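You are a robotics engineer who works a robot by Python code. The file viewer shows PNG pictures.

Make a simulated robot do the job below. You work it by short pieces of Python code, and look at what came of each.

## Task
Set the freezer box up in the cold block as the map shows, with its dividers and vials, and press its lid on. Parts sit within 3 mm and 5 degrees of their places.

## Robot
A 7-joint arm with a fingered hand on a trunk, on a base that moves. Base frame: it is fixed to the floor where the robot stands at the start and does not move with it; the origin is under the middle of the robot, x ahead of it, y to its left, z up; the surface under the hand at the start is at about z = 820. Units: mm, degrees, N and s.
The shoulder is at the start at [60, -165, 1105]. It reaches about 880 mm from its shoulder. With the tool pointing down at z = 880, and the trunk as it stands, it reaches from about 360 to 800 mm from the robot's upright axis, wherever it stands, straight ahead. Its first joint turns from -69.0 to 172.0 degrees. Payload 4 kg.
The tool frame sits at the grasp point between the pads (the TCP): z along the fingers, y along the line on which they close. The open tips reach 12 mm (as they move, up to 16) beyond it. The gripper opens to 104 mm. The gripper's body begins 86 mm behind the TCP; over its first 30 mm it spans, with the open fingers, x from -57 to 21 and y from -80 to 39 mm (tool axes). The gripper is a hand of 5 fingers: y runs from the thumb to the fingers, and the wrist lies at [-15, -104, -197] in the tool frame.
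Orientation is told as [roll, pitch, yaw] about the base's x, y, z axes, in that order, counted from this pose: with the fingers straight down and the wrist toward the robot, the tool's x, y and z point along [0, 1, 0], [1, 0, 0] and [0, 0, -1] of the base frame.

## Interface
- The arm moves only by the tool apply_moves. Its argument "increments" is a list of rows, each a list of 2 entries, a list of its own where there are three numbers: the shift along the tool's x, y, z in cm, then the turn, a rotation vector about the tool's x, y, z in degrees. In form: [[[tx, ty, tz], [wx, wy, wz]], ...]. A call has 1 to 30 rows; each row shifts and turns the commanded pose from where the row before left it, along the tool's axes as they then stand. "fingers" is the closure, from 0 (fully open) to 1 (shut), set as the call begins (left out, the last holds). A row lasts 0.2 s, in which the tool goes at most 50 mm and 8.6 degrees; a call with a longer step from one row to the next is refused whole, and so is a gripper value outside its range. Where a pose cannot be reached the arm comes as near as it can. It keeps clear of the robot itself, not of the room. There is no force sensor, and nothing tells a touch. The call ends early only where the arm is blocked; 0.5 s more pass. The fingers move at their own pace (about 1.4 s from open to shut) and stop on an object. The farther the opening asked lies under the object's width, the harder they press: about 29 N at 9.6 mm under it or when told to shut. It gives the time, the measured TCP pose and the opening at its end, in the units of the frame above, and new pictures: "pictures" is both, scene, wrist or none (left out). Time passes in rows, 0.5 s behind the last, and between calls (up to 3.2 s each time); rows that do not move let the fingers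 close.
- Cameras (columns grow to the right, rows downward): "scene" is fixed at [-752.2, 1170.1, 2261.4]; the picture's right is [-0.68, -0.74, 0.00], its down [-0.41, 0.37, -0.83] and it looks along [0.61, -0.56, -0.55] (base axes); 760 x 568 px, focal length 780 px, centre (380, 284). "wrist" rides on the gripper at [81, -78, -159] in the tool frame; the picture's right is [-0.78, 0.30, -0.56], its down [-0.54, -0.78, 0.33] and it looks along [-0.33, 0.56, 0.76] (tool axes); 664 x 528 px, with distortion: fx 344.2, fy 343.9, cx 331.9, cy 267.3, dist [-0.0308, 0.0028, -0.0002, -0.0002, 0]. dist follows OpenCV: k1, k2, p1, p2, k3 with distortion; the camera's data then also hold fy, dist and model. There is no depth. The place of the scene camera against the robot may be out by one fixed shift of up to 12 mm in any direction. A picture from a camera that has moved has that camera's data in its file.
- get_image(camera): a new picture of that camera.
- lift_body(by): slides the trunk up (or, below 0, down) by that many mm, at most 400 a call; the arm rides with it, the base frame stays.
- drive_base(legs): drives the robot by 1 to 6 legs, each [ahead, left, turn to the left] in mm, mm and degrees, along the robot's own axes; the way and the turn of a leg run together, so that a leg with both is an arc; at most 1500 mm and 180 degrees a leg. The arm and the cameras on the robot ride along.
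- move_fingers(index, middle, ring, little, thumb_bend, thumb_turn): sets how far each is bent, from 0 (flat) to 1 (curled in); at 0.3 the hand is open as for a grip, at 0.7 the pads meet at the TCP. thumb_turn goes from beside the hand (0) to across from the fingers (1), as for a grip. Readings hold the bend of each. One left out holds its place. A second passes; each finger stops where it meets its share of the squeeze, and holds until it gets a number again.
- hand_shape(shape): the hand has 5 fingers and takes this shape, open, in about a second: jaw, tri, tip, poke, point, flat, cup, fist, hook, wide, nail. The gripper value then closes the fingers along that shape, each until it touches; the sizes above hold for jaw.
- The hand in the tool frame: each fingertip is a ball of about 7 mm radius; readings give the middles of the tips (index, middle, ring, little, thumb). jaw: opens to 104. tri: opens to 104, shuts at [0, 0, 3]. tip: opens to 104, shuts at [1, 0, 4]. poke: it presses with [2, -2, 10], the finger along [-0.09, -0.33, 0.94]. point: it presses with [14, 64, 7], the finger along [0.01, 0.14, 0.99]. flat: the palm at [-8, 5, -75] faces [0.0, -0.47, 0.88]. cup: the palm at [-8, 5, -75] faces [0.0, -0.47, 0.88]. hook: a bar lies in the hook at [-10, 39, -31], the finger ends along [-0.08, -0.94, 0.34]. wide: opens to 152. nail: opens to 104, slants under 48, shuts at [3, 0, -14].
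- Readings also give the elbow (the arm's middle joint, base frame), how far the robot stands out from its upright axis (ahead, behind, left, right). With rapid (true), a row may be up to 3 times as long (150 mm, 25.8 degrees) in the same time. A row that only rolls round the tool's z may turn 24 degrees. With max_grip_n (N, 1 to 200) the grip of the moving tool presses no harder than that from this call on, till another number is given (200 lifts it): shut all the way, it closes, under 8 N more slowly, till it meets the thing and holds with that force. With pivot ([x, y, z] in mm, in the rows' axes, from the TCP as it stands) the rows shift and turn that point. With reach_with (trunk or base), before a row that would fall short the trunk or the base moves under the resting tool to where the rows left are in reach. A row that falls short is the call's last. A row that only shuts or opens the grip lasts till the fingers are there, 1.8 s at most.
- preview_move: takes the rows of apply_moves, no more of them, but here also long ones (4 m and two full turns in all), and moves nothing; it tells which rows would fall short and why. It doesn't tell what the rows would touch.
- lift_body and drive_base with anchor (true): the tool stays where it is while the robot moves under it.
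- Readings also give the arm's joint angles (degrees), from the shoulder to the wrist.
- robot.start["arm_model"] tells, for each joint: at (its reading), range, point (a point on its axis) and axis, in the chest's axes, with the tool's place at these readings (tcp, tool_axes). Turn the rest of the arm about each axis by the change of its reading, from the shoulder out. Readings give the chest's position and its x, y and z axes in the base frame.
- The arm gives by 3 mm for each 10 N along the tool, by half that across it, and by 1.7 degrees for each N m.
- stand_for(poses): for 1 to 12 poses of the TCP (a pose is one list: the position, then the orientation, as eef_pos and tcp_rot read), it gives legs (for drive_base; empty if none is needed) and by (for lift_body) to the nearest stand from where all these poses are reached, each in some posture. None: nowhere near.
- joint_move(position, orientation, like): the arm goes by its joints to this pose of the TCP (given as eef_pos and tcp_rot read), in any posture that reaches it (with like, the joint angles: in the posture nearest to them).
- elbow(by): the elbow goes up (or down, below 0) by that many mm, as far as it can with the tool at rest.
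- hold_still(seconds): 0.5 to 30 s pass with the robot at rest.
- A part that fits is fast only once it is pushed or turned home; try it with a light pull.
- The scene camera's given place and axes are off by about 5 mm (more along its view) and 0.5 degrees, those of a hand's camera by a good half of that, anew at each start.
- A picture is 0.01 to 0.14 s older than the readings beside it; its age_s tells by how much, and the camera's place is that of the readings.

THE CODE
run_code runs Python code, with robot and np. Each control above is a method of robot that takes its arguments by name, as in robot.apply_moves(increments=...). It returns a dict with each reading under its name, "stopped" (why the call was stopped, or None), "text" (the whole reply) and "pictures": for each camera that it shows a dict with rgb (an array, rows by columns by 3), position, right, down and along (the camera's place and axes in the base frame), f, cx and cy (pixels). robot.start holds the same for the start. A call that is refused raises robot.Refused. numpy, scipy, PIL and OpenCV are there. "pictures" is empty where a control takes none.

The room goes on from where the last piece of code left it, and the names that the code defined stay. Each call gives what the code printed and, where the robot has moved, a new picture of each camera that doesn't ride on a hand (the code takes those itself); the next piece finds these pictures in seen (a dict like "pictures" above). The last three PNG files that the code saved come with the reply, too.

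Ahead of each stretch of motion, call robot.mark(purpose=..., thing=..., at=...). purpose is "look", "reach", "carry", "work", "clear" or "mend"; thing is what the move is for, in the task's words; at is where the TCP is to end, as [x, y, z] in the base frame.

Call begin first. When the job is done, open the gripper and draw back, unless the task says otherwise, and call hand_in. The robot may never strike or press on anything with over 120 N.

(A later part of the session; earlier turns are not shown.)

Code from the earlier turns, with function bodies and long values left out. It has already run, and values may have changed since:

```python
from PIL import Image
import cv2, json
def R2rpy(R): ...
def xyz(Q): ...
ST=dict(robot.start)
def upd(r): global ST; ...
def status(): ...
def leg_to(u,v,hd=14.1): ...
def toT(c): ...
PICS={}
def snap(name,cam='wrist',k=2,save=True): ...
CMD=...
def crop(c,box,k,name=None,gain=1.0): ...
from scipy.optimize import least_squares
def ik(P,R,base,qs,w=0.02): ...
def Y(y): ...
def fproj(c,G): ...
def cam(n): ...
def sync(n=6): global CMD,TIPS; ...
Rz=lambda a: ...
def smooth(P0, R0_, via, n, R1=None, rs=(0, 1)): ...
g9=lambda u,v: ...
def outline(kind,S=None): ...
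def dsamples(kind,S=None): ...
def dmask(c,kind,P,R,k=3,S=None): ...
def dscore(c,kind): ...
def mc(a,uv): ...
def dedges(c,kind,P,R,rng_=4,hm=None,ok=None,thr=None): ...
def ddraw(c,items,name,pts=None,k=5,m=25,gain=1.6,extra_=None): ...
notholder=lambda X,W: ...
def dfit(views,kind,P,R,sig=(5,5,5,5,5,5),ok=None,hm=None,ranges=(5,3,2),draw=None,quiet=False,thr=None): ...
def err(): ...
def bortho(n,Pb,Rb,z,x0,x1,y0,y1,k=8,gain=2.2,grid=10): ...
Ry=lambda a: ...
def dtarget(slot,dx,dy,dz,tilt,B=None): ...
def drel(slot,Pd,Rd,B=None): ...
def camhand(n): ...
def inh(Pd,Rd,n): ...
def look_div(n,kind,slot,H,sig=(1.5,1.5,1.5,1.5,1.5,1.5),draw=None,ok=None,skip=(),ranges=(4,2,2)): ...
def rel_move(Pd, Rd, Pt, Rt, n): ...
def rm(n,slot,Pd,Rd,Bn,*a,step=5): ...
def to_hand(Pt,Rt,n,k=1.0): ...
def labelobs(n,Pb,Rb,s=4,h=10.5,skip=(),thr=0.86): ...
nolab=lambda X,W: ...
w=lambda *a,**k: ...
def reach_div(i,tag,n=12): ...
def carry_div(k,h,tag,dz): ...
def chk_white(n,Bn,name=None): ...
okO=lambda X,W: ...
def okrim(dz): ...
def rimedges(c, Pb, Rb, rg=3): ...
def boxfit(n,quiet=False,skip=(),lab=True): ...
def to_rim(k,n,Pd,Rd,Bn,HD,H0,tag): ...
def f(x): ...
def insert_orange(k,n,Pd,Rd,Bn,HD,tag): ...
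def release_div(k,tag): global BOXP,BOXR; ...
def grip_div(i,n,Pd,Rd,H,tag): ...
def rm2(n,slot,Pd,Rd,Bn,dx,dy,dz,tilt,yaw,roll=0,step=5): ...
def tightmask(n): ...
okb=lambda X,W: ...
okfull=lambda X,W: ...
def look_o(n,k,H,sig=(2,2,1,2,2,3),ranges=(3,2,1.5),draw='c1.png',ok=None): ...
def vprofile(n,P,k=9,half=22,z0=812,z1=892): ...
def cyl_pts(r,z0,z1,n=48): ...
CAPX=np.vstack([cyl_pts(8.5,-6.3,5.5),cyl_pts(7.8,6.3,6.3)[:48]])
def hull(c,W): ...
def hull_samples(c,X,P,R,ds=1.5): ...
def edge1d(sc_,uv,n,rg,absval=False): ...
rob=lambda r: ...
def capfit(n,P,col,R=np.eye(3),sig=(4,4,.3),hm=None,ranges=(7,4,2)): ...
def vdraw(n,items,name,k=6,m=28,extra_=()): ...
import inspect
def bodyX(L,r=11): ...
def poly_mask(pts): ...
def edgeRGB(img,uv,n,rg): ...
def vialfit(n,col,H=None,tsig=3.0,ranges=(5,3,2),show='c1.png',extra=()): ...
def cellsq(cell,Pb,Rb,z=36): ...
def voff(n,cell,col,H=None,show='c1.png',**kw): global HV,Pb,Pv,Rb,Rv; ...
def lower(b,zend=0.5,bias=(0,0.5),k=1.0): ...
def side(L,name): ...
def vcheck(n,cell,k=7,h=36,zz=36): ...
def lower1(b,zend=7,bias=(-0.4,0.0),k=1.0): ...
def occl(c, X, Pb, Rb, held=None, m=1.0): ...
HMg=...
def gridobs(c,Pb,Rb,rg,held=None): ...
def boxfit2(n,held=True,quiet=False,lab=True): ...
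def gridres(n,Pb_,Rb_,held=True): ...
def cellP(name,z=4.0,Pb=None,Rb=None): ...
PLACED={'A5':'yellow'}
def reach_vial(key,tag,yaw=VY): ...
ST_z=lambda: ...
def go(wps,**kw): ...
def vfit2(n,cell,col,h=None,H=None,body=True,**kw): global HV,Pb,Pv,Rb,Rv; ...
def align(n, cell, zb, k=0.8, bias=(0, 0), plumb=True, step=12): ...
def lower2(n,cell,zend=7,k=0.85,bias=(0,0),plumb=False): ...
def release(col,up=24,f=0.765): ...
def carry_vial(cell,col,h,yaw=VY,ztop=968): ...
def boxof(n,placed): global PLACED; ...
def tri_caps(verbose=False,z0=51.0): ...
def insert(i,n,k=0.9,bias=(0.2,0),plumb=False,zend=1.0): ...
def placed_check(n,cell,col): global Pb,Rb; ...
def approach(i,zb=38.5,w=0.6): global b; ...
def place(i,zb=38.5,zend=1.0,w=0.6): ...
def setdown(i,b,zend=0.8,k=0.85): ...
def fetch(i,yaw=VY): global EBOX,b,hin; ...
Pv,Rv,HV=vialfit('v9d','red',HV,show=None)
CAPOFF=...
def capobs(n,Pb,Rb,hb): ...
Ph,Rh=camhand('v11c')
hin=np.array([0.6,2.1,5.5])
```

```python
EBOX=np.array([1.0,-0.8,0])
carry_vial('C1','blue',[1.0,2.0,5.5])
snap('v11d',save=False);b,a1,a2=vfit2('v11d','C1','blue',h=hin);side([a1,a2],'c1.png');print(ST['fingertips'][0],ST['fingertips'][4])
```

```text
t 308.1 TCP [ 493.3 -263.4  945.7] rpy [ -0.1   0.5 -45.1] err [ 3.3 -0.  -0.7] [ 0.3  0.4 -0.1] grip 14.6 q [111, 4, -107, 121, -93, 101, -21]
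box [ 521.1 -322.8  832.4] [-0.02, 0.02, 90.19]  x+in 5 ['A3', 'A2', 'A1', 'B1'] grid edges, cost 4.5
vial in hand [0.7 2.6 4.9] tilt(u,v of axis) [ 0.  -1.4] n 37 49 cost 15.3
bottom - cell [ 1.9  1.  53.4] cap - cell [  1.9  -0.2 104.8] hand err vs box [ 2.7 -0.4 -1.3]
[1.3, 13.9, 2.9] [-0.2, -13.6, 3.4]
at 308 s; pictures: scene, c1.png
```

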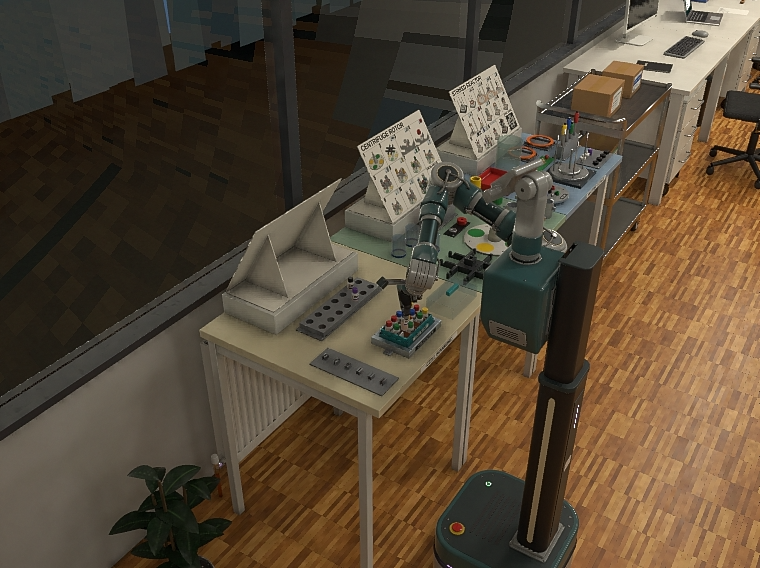

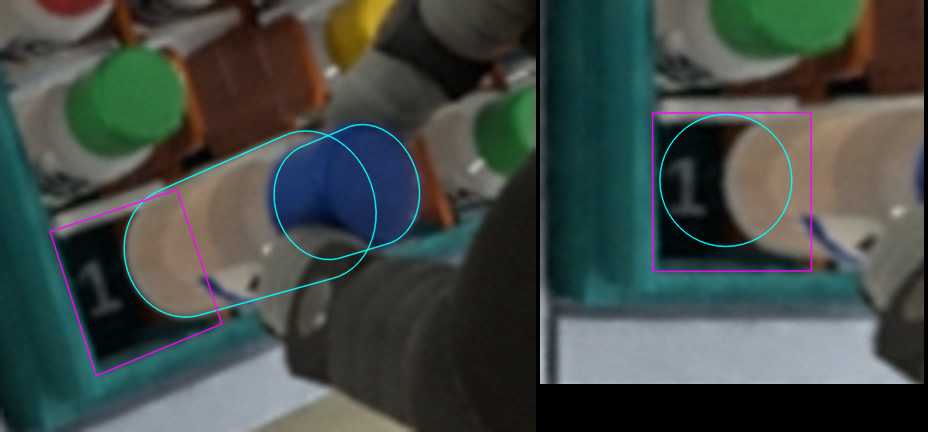

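```python
ESS=np.array([1.2,-1.2]);HV=(HV[0]*[1,1,0]+[0,0,5.4],HV[1])
place(11,zb=39,w=0.6,zend=0.8)
```

```text
vial in hand [0.9 2.7 5. ] tilt(u,v of axis) [0.4 0.4] n 37 49 cost 14.5
bottom - cell [-0.2 -0.  38.2] cap - cell [ 0.2  0.3 89.7] hand err vs box [ 1.8 -0.7 -2. ]
t 310.1 TCP [ 488.1 -263.3  900.6] rpy [ -1.1  -0.5 -45.2] err [-1.4 -1.1 -0.2] [ 0.3  0.4 -0.2] grip 14.6 q [106, 1, -112, 120, -97, 99, -18]
cap moved in hand [ 0.2 -0.4 -0. ] 0.52
bottom - cell [-1.8  0.6  7.8] cap - cell [-1.5  0.9 59.3] hand err vs box [-0.1 -0.8 -1.2]
cap moved in hand [ 0.1 -0.5 -0. ] 0.52
bottom - cell [-0.8 -0.8 -0.2] cap - cell [-0.4 -0.5 51.3] hand err vs box [ 0.2 -1.5 -2.2]
t 313.4 TCP [ 490.  -264.   919.9] rpy [ -1.1  -0.5 -45.2] err [-0.3 -1.2  2.1] [ 0.3  0.4 -0.2] grip 22.8 q [108, 2, -110, 121, -95, 100, -20]
box [ 521.2 -321.1  831.6]  A3 [-0.9 -0.9] A2 [-0.7  0.5] A1 [-1.5  0.3] B1 [0.5 0.6] C1 [-0.3  0.6]
at 313 s; pictures: scene, c2.png, c1.png
```

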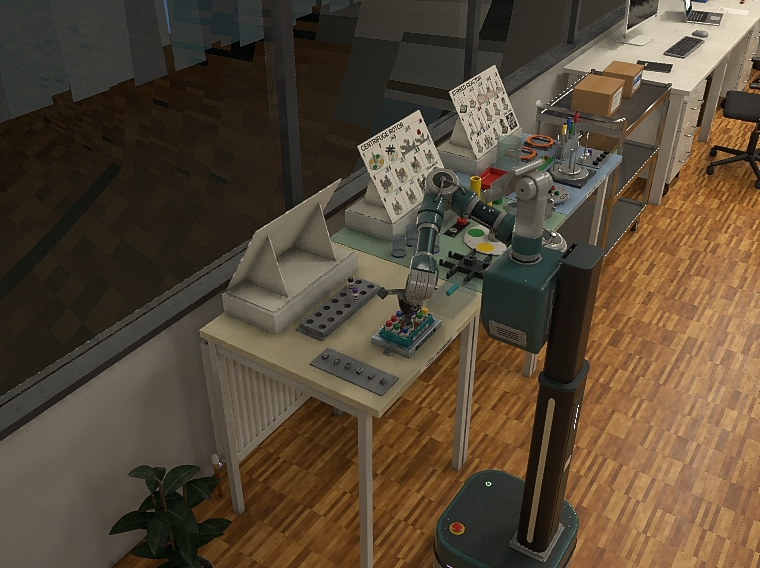

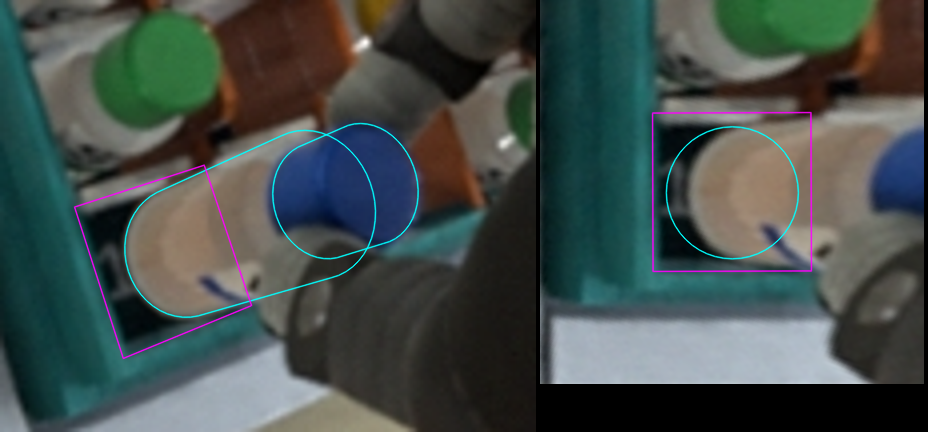

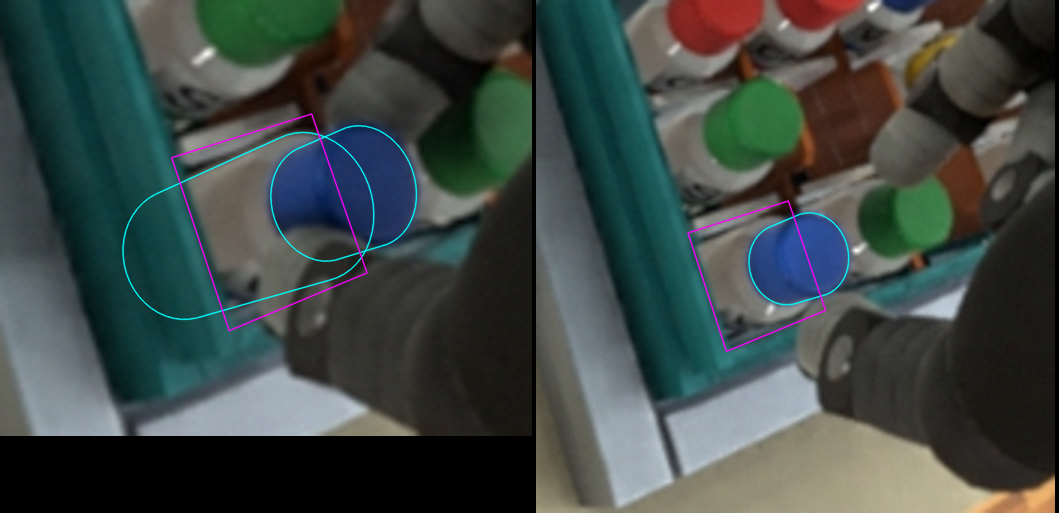

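```python
CAPOFF['C1']=(-0.3,0.6)
print(list(PICS.keys()))
LP=np.array([[u,v,z] for u in(440,540) for v in(-490,-650) for z in(819,870)],float)
cand=[]
for n in PICS:
    try:
        c=cam(n) if PICS[n]['rgb'].shape[1]==664 else None
    except Exception as e: c=None
    if c is None: continue
    if ((LP-c['position'])@c['along']).min()<20: continue
    uv=fproj(c,LP);ins=(uv.min(1)>0)&(uv[:,0]<663)&(uv[:,1]<527);vis=ins&(mc(HMg,np.clip(uv,0,[663,527]))>1)
    if vis.sum()>=4: cand.append((n,int(vis.sum()),np.round(c['position']).tolist()))
for x in cand: print(x)
```

```text
['w0', 's0', 'w1', 's1', 'm1', 'm2', 'b1', 'b2', 'b3', 'b4', 'b5', 'b6', 'b7', 'b8', 'b9', 'b10', 'd1', 'd2', 'd3', 'd4', 'd5', 'd6', 'd7', 'd8', 'd9', 'd10', 'd11', 'd12a', 'd13', 'd14', 'd15', 'd16', 'd17', 'd18', 'd19', 'e1', 'e2a', 'e3', 'e4', 'e5a', 'e5b', 'e6', 'f1', 'f2a', 'f3', 'f4', 'f5', 'f6', 'f7', 'f8', 'f9', 'f10', 'f11', 'f12a', 'f12b', 'f13', 'g1', 'g2a', 'g3', 'g4', 'g5a', 'g6', 'g7', 'g8', 'g9', 'g10', 'g11', 'g12', 'g13', 'h1', 'h2a', 'h3', 'h4', 'h5', 'h6', 'h7', 'h8', 'v0a', 'v0b', 'tmp', 'v0c', 'v0d', 'v0e', 'v0f', 'v0g', 'v1a', 'v1b', 'v1c', 'v1d', 'v1e', 'v1f', 'v1g', 'v1h', 'v2a', 'v2b', 'v2c', 'v2d', 'v2e', 'v2f', 'v2g', 'v2h', 'v3a', 'v3b', 'v3c', 'v3d', 'v3e', 'v3f', 'v3g', 'v3h', 'v4a', 'v4b', 'v4c', 'v4d', 'v4e', 'v4f', 'v4g', 'v4h', 'v5a', 'v5b', 'v5c', 'v5d', 'v5e', 'v5f', 'v5g', 'v5h', 'v6a', 'v6b', 'v6c', 'v6d', 'v6e', 'v6f', 'v6g', 'v6h', 'v7a', 'v7b', 'v7c', 'v7d', 'v7e', 'v7f', 'v7g', 'v7h', 'v8a', 'v8b', 'v8c', 'v8d', 'v8e', 'v8f', 'v8g', 'v8h', 'v9a', 'v9b', 'v9c', 'v9d', 'v9e', 'v9f', 'v9g', 'v9h', 'v10a', 'v10b', 'v10c', 'v10d', 'v10e', 'v10f', 'v10g', 'v10h', 'v11a', 'v11b', 'v11c', 'v11d', 'v11e', 'v11f', 'v11g', 'v11h']
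('w1', 4, [567.0, -348.0, 1493.0])
('m2', 7, [1137.0, -445.0, 1365.0])
('e3', 6, [617.0, -282.0, 1069.0])
('e4', 6, [614.0, -277.0, 1059.0])
('e5a', 6, [612.0, -279.0, 1045.0])
('e5b', 6, [612.0, -278.0, 1023.0])
('e6', 6, [612.0, -277.0, 1053.0])
('f3', 8, [614.0, -251.0, 1078.0])
('f4', 8, [616.0, -261.0, 1064.0])
('f5', 8, [617.0, -262.0, 1063.0])
('f6', 8, [619.0, -287.0, 1085.0])
('f7', 8, [619.0, -287.0, 1085.0])
('f8', 8, [614.0, -268.0, 1081.0])
('f9', 8, [615.0, -268.0, 1081.0])
('f10', 6, [589.0, -241.0, 1078.0])
('f11', 6, [596.0, -246.0, 1068.0])
('f12a', 6, [600.0, -245.0, 1051.0])
('f12b', 6, [598.0, -247.0, 1030.0])
('f13', 6, [600.0, -248.0, 1060.0])
('g3', 6, [606.0, -221.0, 1078.0])
('g4', 8, [610.0, -218.0, 1063.0])
('g5a', 8, [615.0, -215.0, 1046.0])
('g6', 8, [643.0, -219.0, 1041.0])
('g7', 8, [629.0, -212.0, 1042.0])
('g8', 7, [632.0, -212.0, 1040.0])
('g9', 7, [632.0, -212.0, 1033.0])
('g10', 7, [632.0, -213.0, 1035.0])
('g11', 8, [635.0, -215.0, 1029.0])
('g12', 7, [634.0, -211.0, 1009.0])
('g13', 8, [634.0, -212.0, 1031.0])
('h3', 8, [611.0, -190.0, 1068.0])
('h4', 8, [618.0, -209.0, 1069.0])
('h5', 8, [618.0, -210.0, 1065.0])
('h6', 8, [618.0, -210.0, 1059.0])
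('h7', 8, [616.0, -210.0, 1031.0])
('h8', 8, [619.0, -209.0, 1060.0])
at 313 s; pictures: none, as the robot has not moved
```

```python
def lcrop(n,k=5,m=14,gain=1.5):
    c=cam(n);uv=fproj(c,LP);box=(int(max(0,uv[:,0].min()-m)),int(max(0,uv[:,1].min()-m)),int(min(664,uv[:,0].max()+m)),int(min(528,uv[:,1].max()+m)));print(n,box,c['position'])
    return crop(c,box,k,gain=gain)
side([lcrop('f6',5),lcrop('h4',5)],'c1.png')
side([lcrop('m2',7),lcrop('w1',6)],'c2.png')
s=toT(seen['scene']);crop(s,(365,255,485,365),9,'c3.png',1.2)
```

```text
f6 (218, 40, 363, 240) [ 619.  -286.8 1084.6]
h4 (272, 37, 408, 223) [ 617.7 -209.4 1068.8]
m2 (330, 376, 441, 484) [1136.5 -445.4 1364.7]
w1 (110, 451, 272, 528) [ 566.7 -348.5 1493.5]
at 313 s; pictures: c1.png, c2.png, c3.png
```

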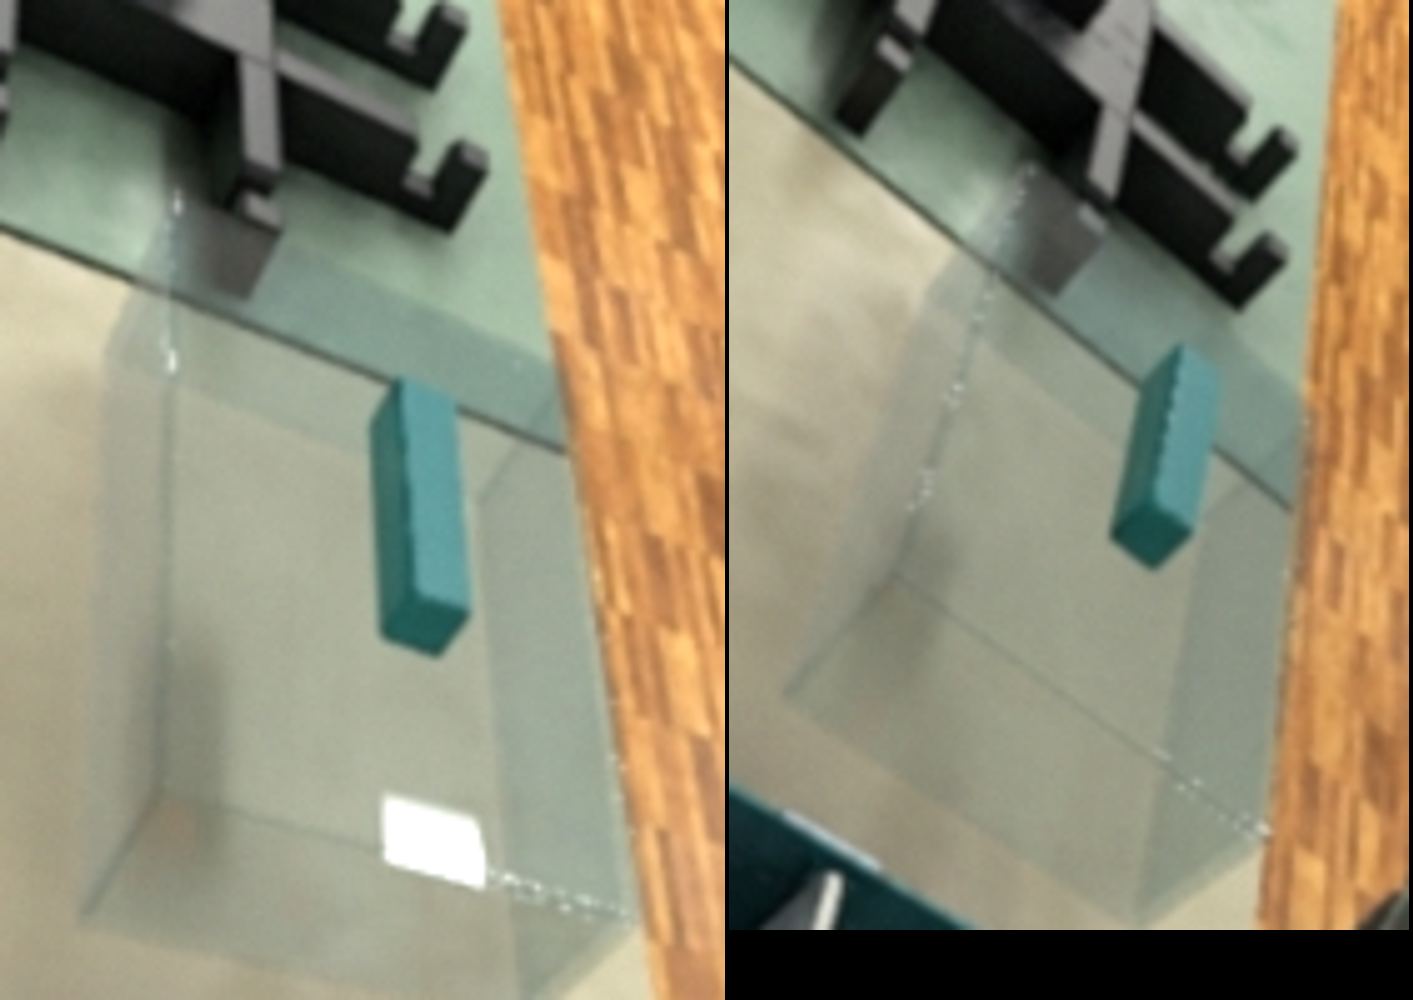

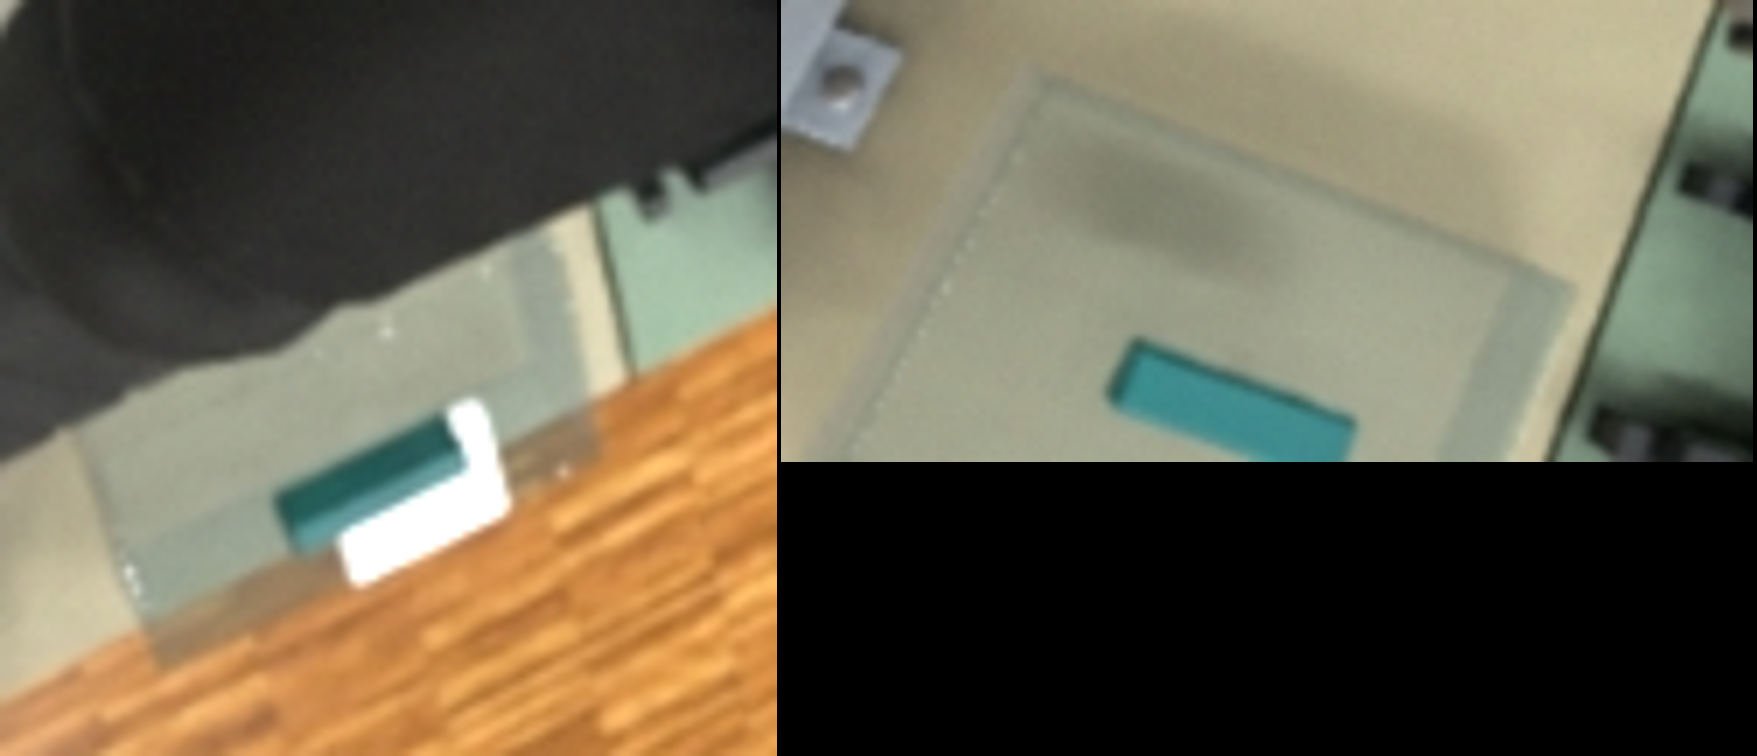

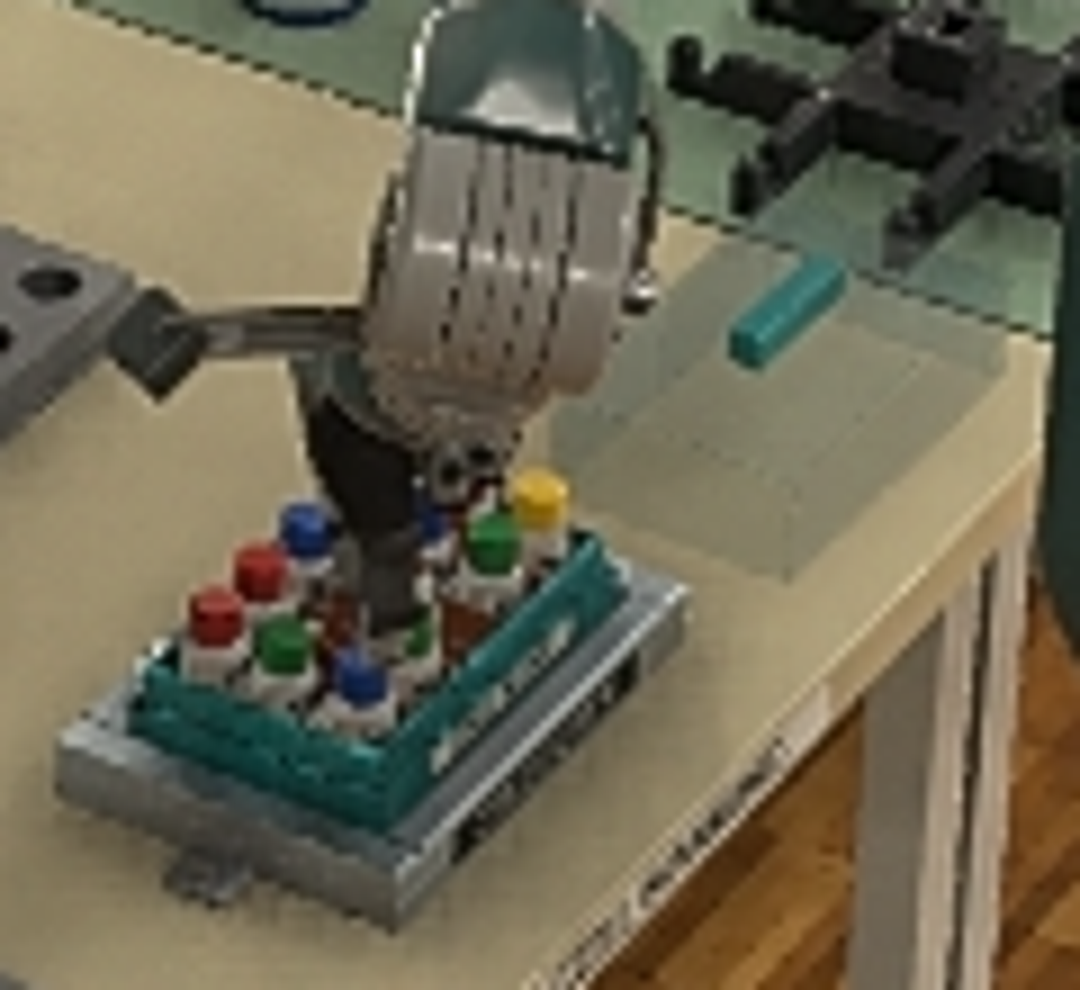

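```python
OB={'f6':((218,40),0,5,{('L',1,1,1):(160,792),('L',1,1,0):(82,917),('L',1,-1,1):(176,187),('L',1,-1,0):(105,345),('L',-1,1,1):(634,917),('L',-1,-1,1):(555,365),
 ('H',1,1,1):(418,598),('H',-1,1,1):(470,610),('H',1,-1,1):(399,375),('H',-1,-1,1):(452,393),('H',1,1,0):(378,640),('H',-1,1,0):(436,660),('H',1,-1,0):(371,425)}),
 'h4':((272,37),729,5,{('L',1,1,1):(893,573),('L',1,1,0):(785,697),('L',1,-1,1):(1030,163),('L',1,-1,0):(925,293),('L',-1,1,1):(1275,838),('L',-1,1,0):(1142,927),('L',-1,-1,1):(1310,410),
 ('H',1,1,1):(1153,497),('H',-1,1,1):(1195,527),('H',1,-1,1):(1182,340),('H',-1,-1,1):(1222,372),('H',1,1,0):(1110,540),('H',-1,1,0):(1153,572),('H',1,-1,0):(1143,385)}),
 'w1':((110,451),781,6,{('L',1,-1,1):(1580,287),('L',1,1,0):(1028,62),('H',1,1,1):(1148,352),('H',1,-1,1):(1357,421),('H',-1,1,1):(1122,408),('H',1,1,0):(1135,337),('H',-1,1,0):(1106,395)})}
def lpt(p,k):
    W,L,H,w,l,h=p[3:9];X=np.array([k[1]*W/2,k[2]*L/2,k[3]*H]) if k[0]=='L' else np.array([k[1]*w/2,k[2]*l/2,H+k[3]*h])
    return Rz(p[2])@X+[p[0],p[1],819]
def f(p):
    r=[]
    for j,(n,(o,dx,k,D)) in enumerate(OB.items()):
        X=np.array([lpt(p,k_) for k_ in D])+p[9+3*j:12+3*j];uv=(np.array(list(D.values()),float)-[dx,0])/k+o-.5
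        r.append(rob((fproj(cam(n),X)-uv).ravel()/0.7));r.append(p[9+3*j:12+3*j]/(1.5 if n!='w1' else 4))
    return np.concatenate(r)
o=least_squares(f,np.r_[490,-570,0,98,154,45,14,56,14,np.zeros(9)]);LIDp=o.x;print(o.x,o.cost)
print(PICS['f6']['pose'][0], cam('f6')['position'])
```

```text
[ 489.  -546.9   -1.2   96.8  156.    43.2   11.8   58.1   15.1   -0.6    0.3    0.1    0.6   -0.3    0.5    0.4   -0.2   -1.3] 20.164724068251033
[ 518.8 -339.5  927.4] [ 619.  -286.8 1084.6]
at 313 s; pictures: none, as the robot has not moved
```

```python
status()
print([ (j['range']) for j in robot.start['arm_model']['joints']] if 'joints' in robot.start['arm_model'] else robot.start['arm_model'].keys())
q=np.array(ST['joint angles'])
for base in [(116.6,-314,1152),(116.6,-314,1220),(56,-314,1152)]:
    q=np.array(ST['joint angles']);print(base)
    for P in [(495,-400,950),(489,-547,915),(489,-547,873),(489,-547,920),(495,-520,962),(510,-430,968),(521.5,-322,962),(521.5,-322,905)]:
        r=ik(np.array(P,float),Y(-1),base,q);print('  ',P,r)
        q=np.array(r[0]) if isinstance(r,tuple) else r
```

```text
t 313.4 TCP(uvz) [ 490.  -264.   919.9] rpy [ -1.1  -0.5 -45.2] grip 22.8 q [108.1, 2.1, -110.2, 120.7, -95.3, 100.2, -19.6] base [ 116.6 -314.2] -0.2 chest z 1152.7
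dict_keys(['at', 'range', 'point', 'axis', 'slides', 'tcp', 'tool_axes'])
(116.6, -314, 1152)
   (495, -400, 950) (array([ 113.7,   47.5, -114.6,  144. , -120.1,   79. ,  -78.1]), np.float64(13.057705542293148))
   (489, -547, 915) (array([ 102.5,   89.5, -112.4,  144. , -128.2,   65.1, -116.2]), np.float64(10.302039672320518))
   (489, -547, 873) (array([  91.1,   88.1, -112.8,  144. , -142.7,   61.2, -108.4]), np.float64(3.1070685311121466))
   (489, -547, 920) (array([  93.3,   89.6, -101.8,  144. , -126.7,   65.8, -116.9]), np.float64(10.776886118933097))
   (495, -520, 962) (array([  95.7,   82.7,  -92.8,  144. , -117. ,   75. , -114.3]), np.float64(13.807821805543384))
   (510, -430, 968) (array([  95.6,   59.3,  -91.9,  144. , -120.9,   87.1,  -93.3]), np.float64(7.370876920061873))
   (521.5, -322, 962) (array([  97.7,   34.1,  -95.9,  137.2, -122.5,   93.4,  -75.5]), np.float64(0.011947582472172185))
   (521.5, -322, 905) (array([  93.6,   32.8, -104.9,  136.4, -132.8,   89.7,  -71.4]), np.float64(0.010614187485455232))
(116.6, -314, 1220)
   (495, -400, 950) (array([ 108.5,   42.7, -128.4,  144. , -139.1,   75.4,  -66.3]), np.float64(6.137965005863058))
   (489, -547, 915) (array([  96.8,   86. , -125.4,  142.9, -151. ,   59.1, -102.7]), np.float64(0.021125639801656337))
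   (489, -547, 873) (array([  83.1,   82.5, -120.6,  138.9, -160.8,   56.3,  -96.2]), np.float64(0.02224810367507599))
   (489, -547, 920) (array([  84.6,   86.8, -111.7,  143.3, -149.5,   60. , -104.5]), np.float64(0.01301040680695727))
   (495, -520, 962) (array([  86.6,   82.1, -102. ,  144. , -135.9,   67.4, -107.1]), np.float64(9.46840791704824))
   (510, -430, 968) (array([  85. ,   59.1,  -98.7,  144. , -138.3,   83.6,  -89.5]), np.float64(3.786773366483354))
   (521.5, -322, 962) (array([  86.3,   33.8, -100.3,  136. , -136.7,   93.2,  -74.9]), np.float64(0.011752524654427311))
   (521.5, -322, 905) (array([  82.4,   32.4, -108.6,  132.6, -146. ,   88.8,  -71.3]), np.float64(0.010387928745086615))
(56, -314, 1152)
   (495, -400, 950) (array([ 116.1,   46.8, -119.7,  136.7, -123.8,   71.7,  -81.5]), np.float64(0.02215564169712659))
   (489, -547, 915) (array([ 108.9,   80.4, -119.4,  136.2, -129.9,   62.5, -112.1]), np.float64(0.012465988423316827))
   (489, -547, 873) (array([  97.8,   79.2, -116.9,  134.5, -138.8,   59. , -107.8]), np.float64(0.011178550168059478))
   (489, -547, 920) (array([ 100.5,   81.2, -109.3,  136.3, -128.9,   64.3, -113.8]), np.float64(0.00540276071978115))
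   (495, -520, 962) (array([ 103.5,   76. , -103.3,  136.9, -121.7,   71.2, -112. ]), np.float64(0.0066399163208284194))
   (510, -430, 968) (array([ 102.2,   56.7, -100.8,  134.8, -122.4,   78.8,  -96.3]), np.float64(0.009489158274504523))
   (521.5, -322, 962) (array([ 101.1,   34.4, -100.3,  126.7, -122. ,   84.2,  -83. ]), np.float64(0.006632373159556585))
   (521.5, -322, 905) (array([  95.6,   33.3, -105.9,  126. , -131. ,   81.5,  -79.3]), np.float64(0.006186619774505068))
at 313 s; pictures: none, as the robot has not moved
```

```python
for n in ['m1','m2']:
    im=Image.fromarray(np.clip(PICS[n]['rgb']*1.3,0,255).astype('uint8'));im.resize((1328,1056),Image.LANCZOS).save('c_%s.png'%n)
print(PLACED)
```

```text
{'A5': 'yellow', 'B5': 'red', 'C5': 'yellow', 'B4': 'blue', 'C4': 'green', 'A3': 'blue', 'B3': 'yellow', 'A2': 'red', 'C2': 'green', 'A1': 'red', 'B1': 'green', 'C1': 'blue'}
at 313 s; pictures: c_m1.png, c_m2.png
```

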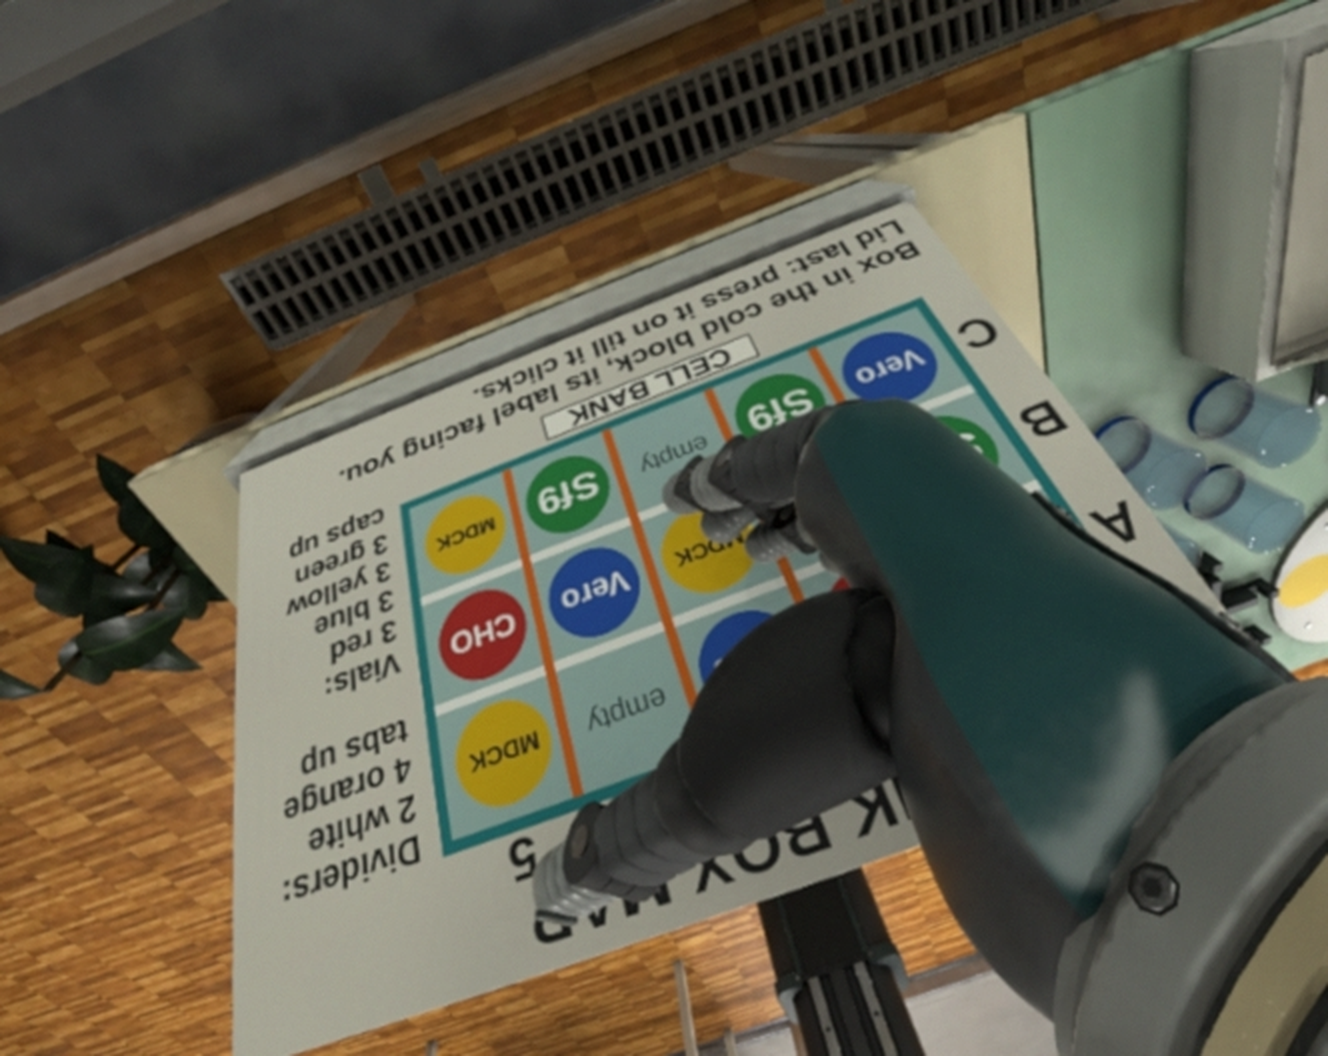

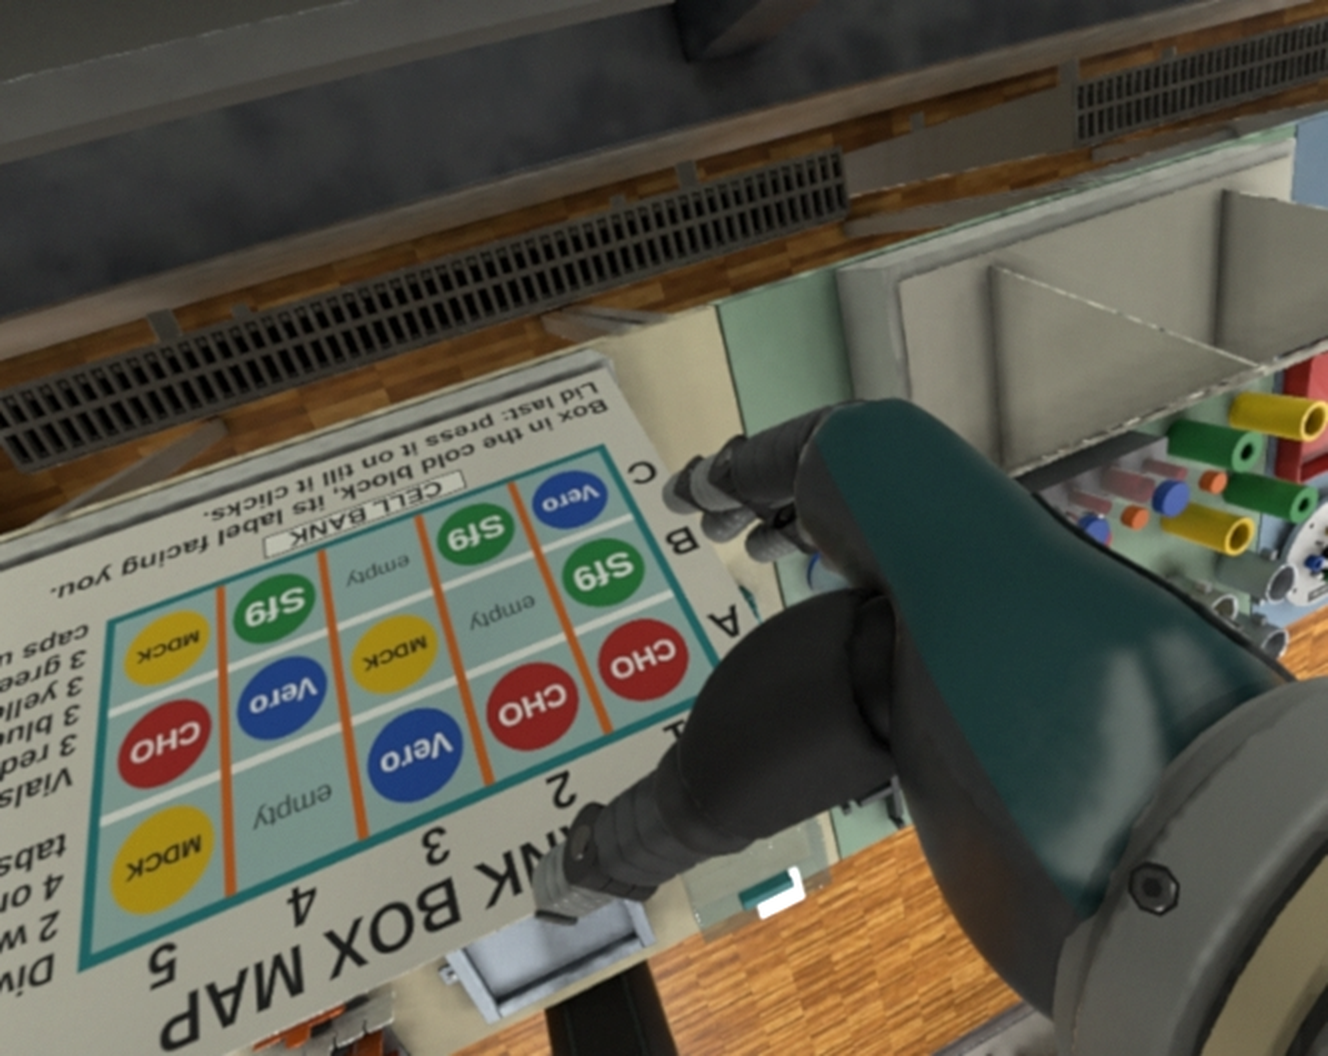

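```python
LIDP=np.array([489.0,-546.9,819.0]);LIDR=Rz(-1.2);LW,LL,LH,HW,HL,HH=LIDp[3:9]
RL=Y(-1.2);LPIN=np.array([-1.5,1.5,3.6])   # middle of the pinch in the hand
PG=LIDP+[0,0,LH+9.0]-RL@LPIN;print(PG,R2rpy(RL),RL@[1,0,0],LIDR@[0,1,0])
robot.mark(purpose='reach',thing='lid',at=xyz(PG).tolist())
r=upd(robot.drive_base(legs=[leg_to(36,-345)]));print(r['stopped']);sync();status()
r=upd(robot.hand_shape(shape='tri'));print(ST['fingertips'])
d=PG+[0,0,36]-CMD[0]
go(smooth(*CMD,[CMD[0]+d*0.55+[0,0,22],PG+[-3,14,52],PG+[0,0,30]],9,RL,(0,0.85)),fingers=0.62,astep=8.5)
snap('l1');print(ST['fingertips'])
```

```text
[ 487.5 -545.4  874.8] [ 0.   0.  -1.2] [0. 1. 0.] [0. 1. 0.]
None
CMD [ 407.5 -294.5  919.1] [-1.04, -0.56, -44.99] vs tracked [-82.8 -31.7   1.2] meas-cmd [ 0.1 -0.2 -0.8] rms 0.27
t 314.9 TCP(uvz) [ 407.6 -294.8  918.3] rpy [ -1.   -0.5 -45. ] grip 22.8 q [108.1, 2.0, -110.1, 120.7, -95.3, 100.2, -19.4] base [  38.6 -342.4] 0.2 chest z 1152.9
[[9.1, 57.4, 2.8], [-9.0, 53.9, 4.2], [-24.7, -6.8, -55.4], [-36.2, -8.9, -61.9], [-0.1, -58.3, 1.7]]
t 318.2 TCP [ 488.2 -548.1  904.8] rpy [-0.1  0.1 -1.4] err [ 0.6 -2.8 -0. ] [-0.1  0.1 -0.2] grip 40.4 q [110, 70, -124, 134, -133, 63, -102]
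[[8.7, 26.7, 4.2], [-10.0, 26.7, 3.5], [-24.7, -6.8, -55.4], [-36.1, -8.3, -61.1], [-0.4, -28.1, 3.1]]
at 318 s; pictures: scene, l1.png
```

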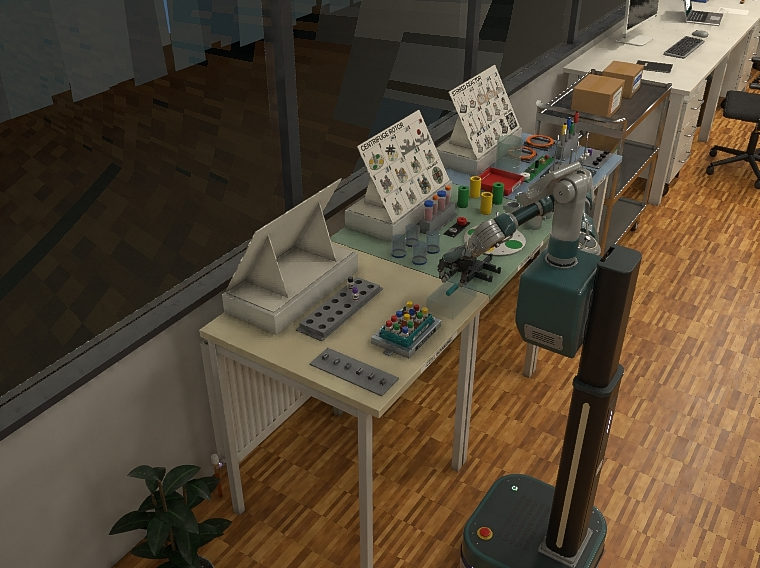

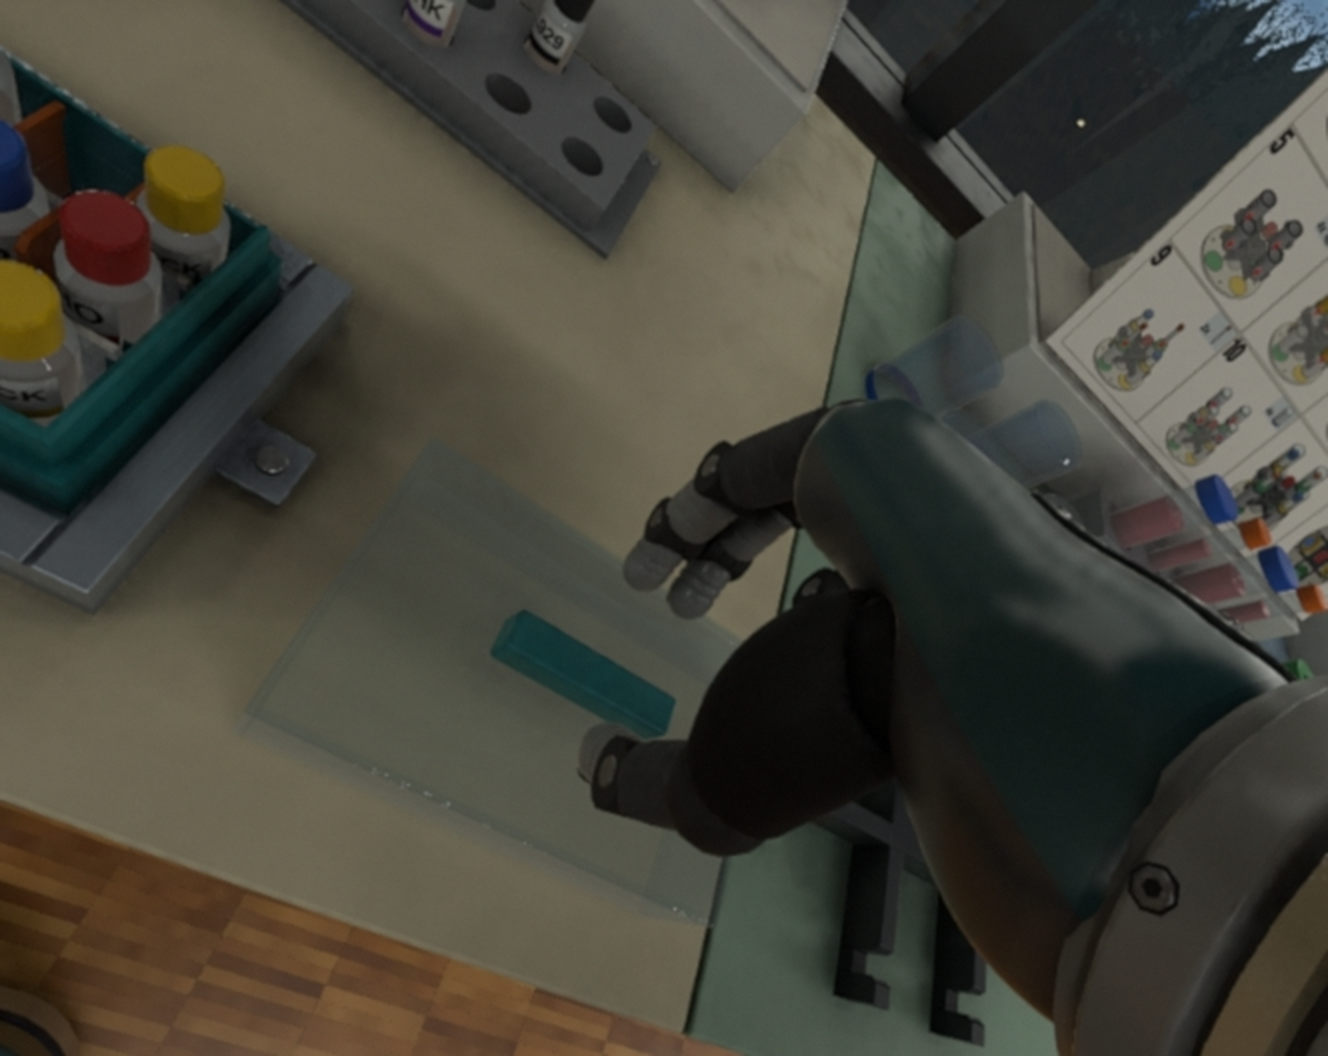

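```python
def snapavg(name,n=12):
    A=[];
    for i in range(n):
        c=snap(name,save=False);a=c['rgb'].astype(np.float32);A.append(a)
    m=np.mean([a.mean() for a in A]);c['avg']=np.mean([a*m/a.mean() for a in A],0);c['rgb']=np.clip(np.round(c['avg']),0,255).astype('uint8');return c
snapavg('l1')
def enh(n,box,k,lo=None,hi=None,name=None):
    a=PICS[n]['avg'][box[1]:box[3],box[0]:box[2]];lo=np.percentile(a,3) if lo is None else lo;hi=np.percentile(a,99.5) if hi is None else hi
    a=cv2.resize(a,None,fx=k,fy=k,interpolation=cv2.INTER_CUBIC);a=np.clip((a-lo)/(hi-lo)*255,0,255).astype('uint8')
    if name: Image.fromarray(a).save(name)
    return a
a=enh('l1',(105,205,385,480),4,45,125,'c1.png')
a=enh('l1',(0,60,190,310),5,0,130,'c2.png')
```

```text
at 318 s; pictures: c1.png, c2.png
```

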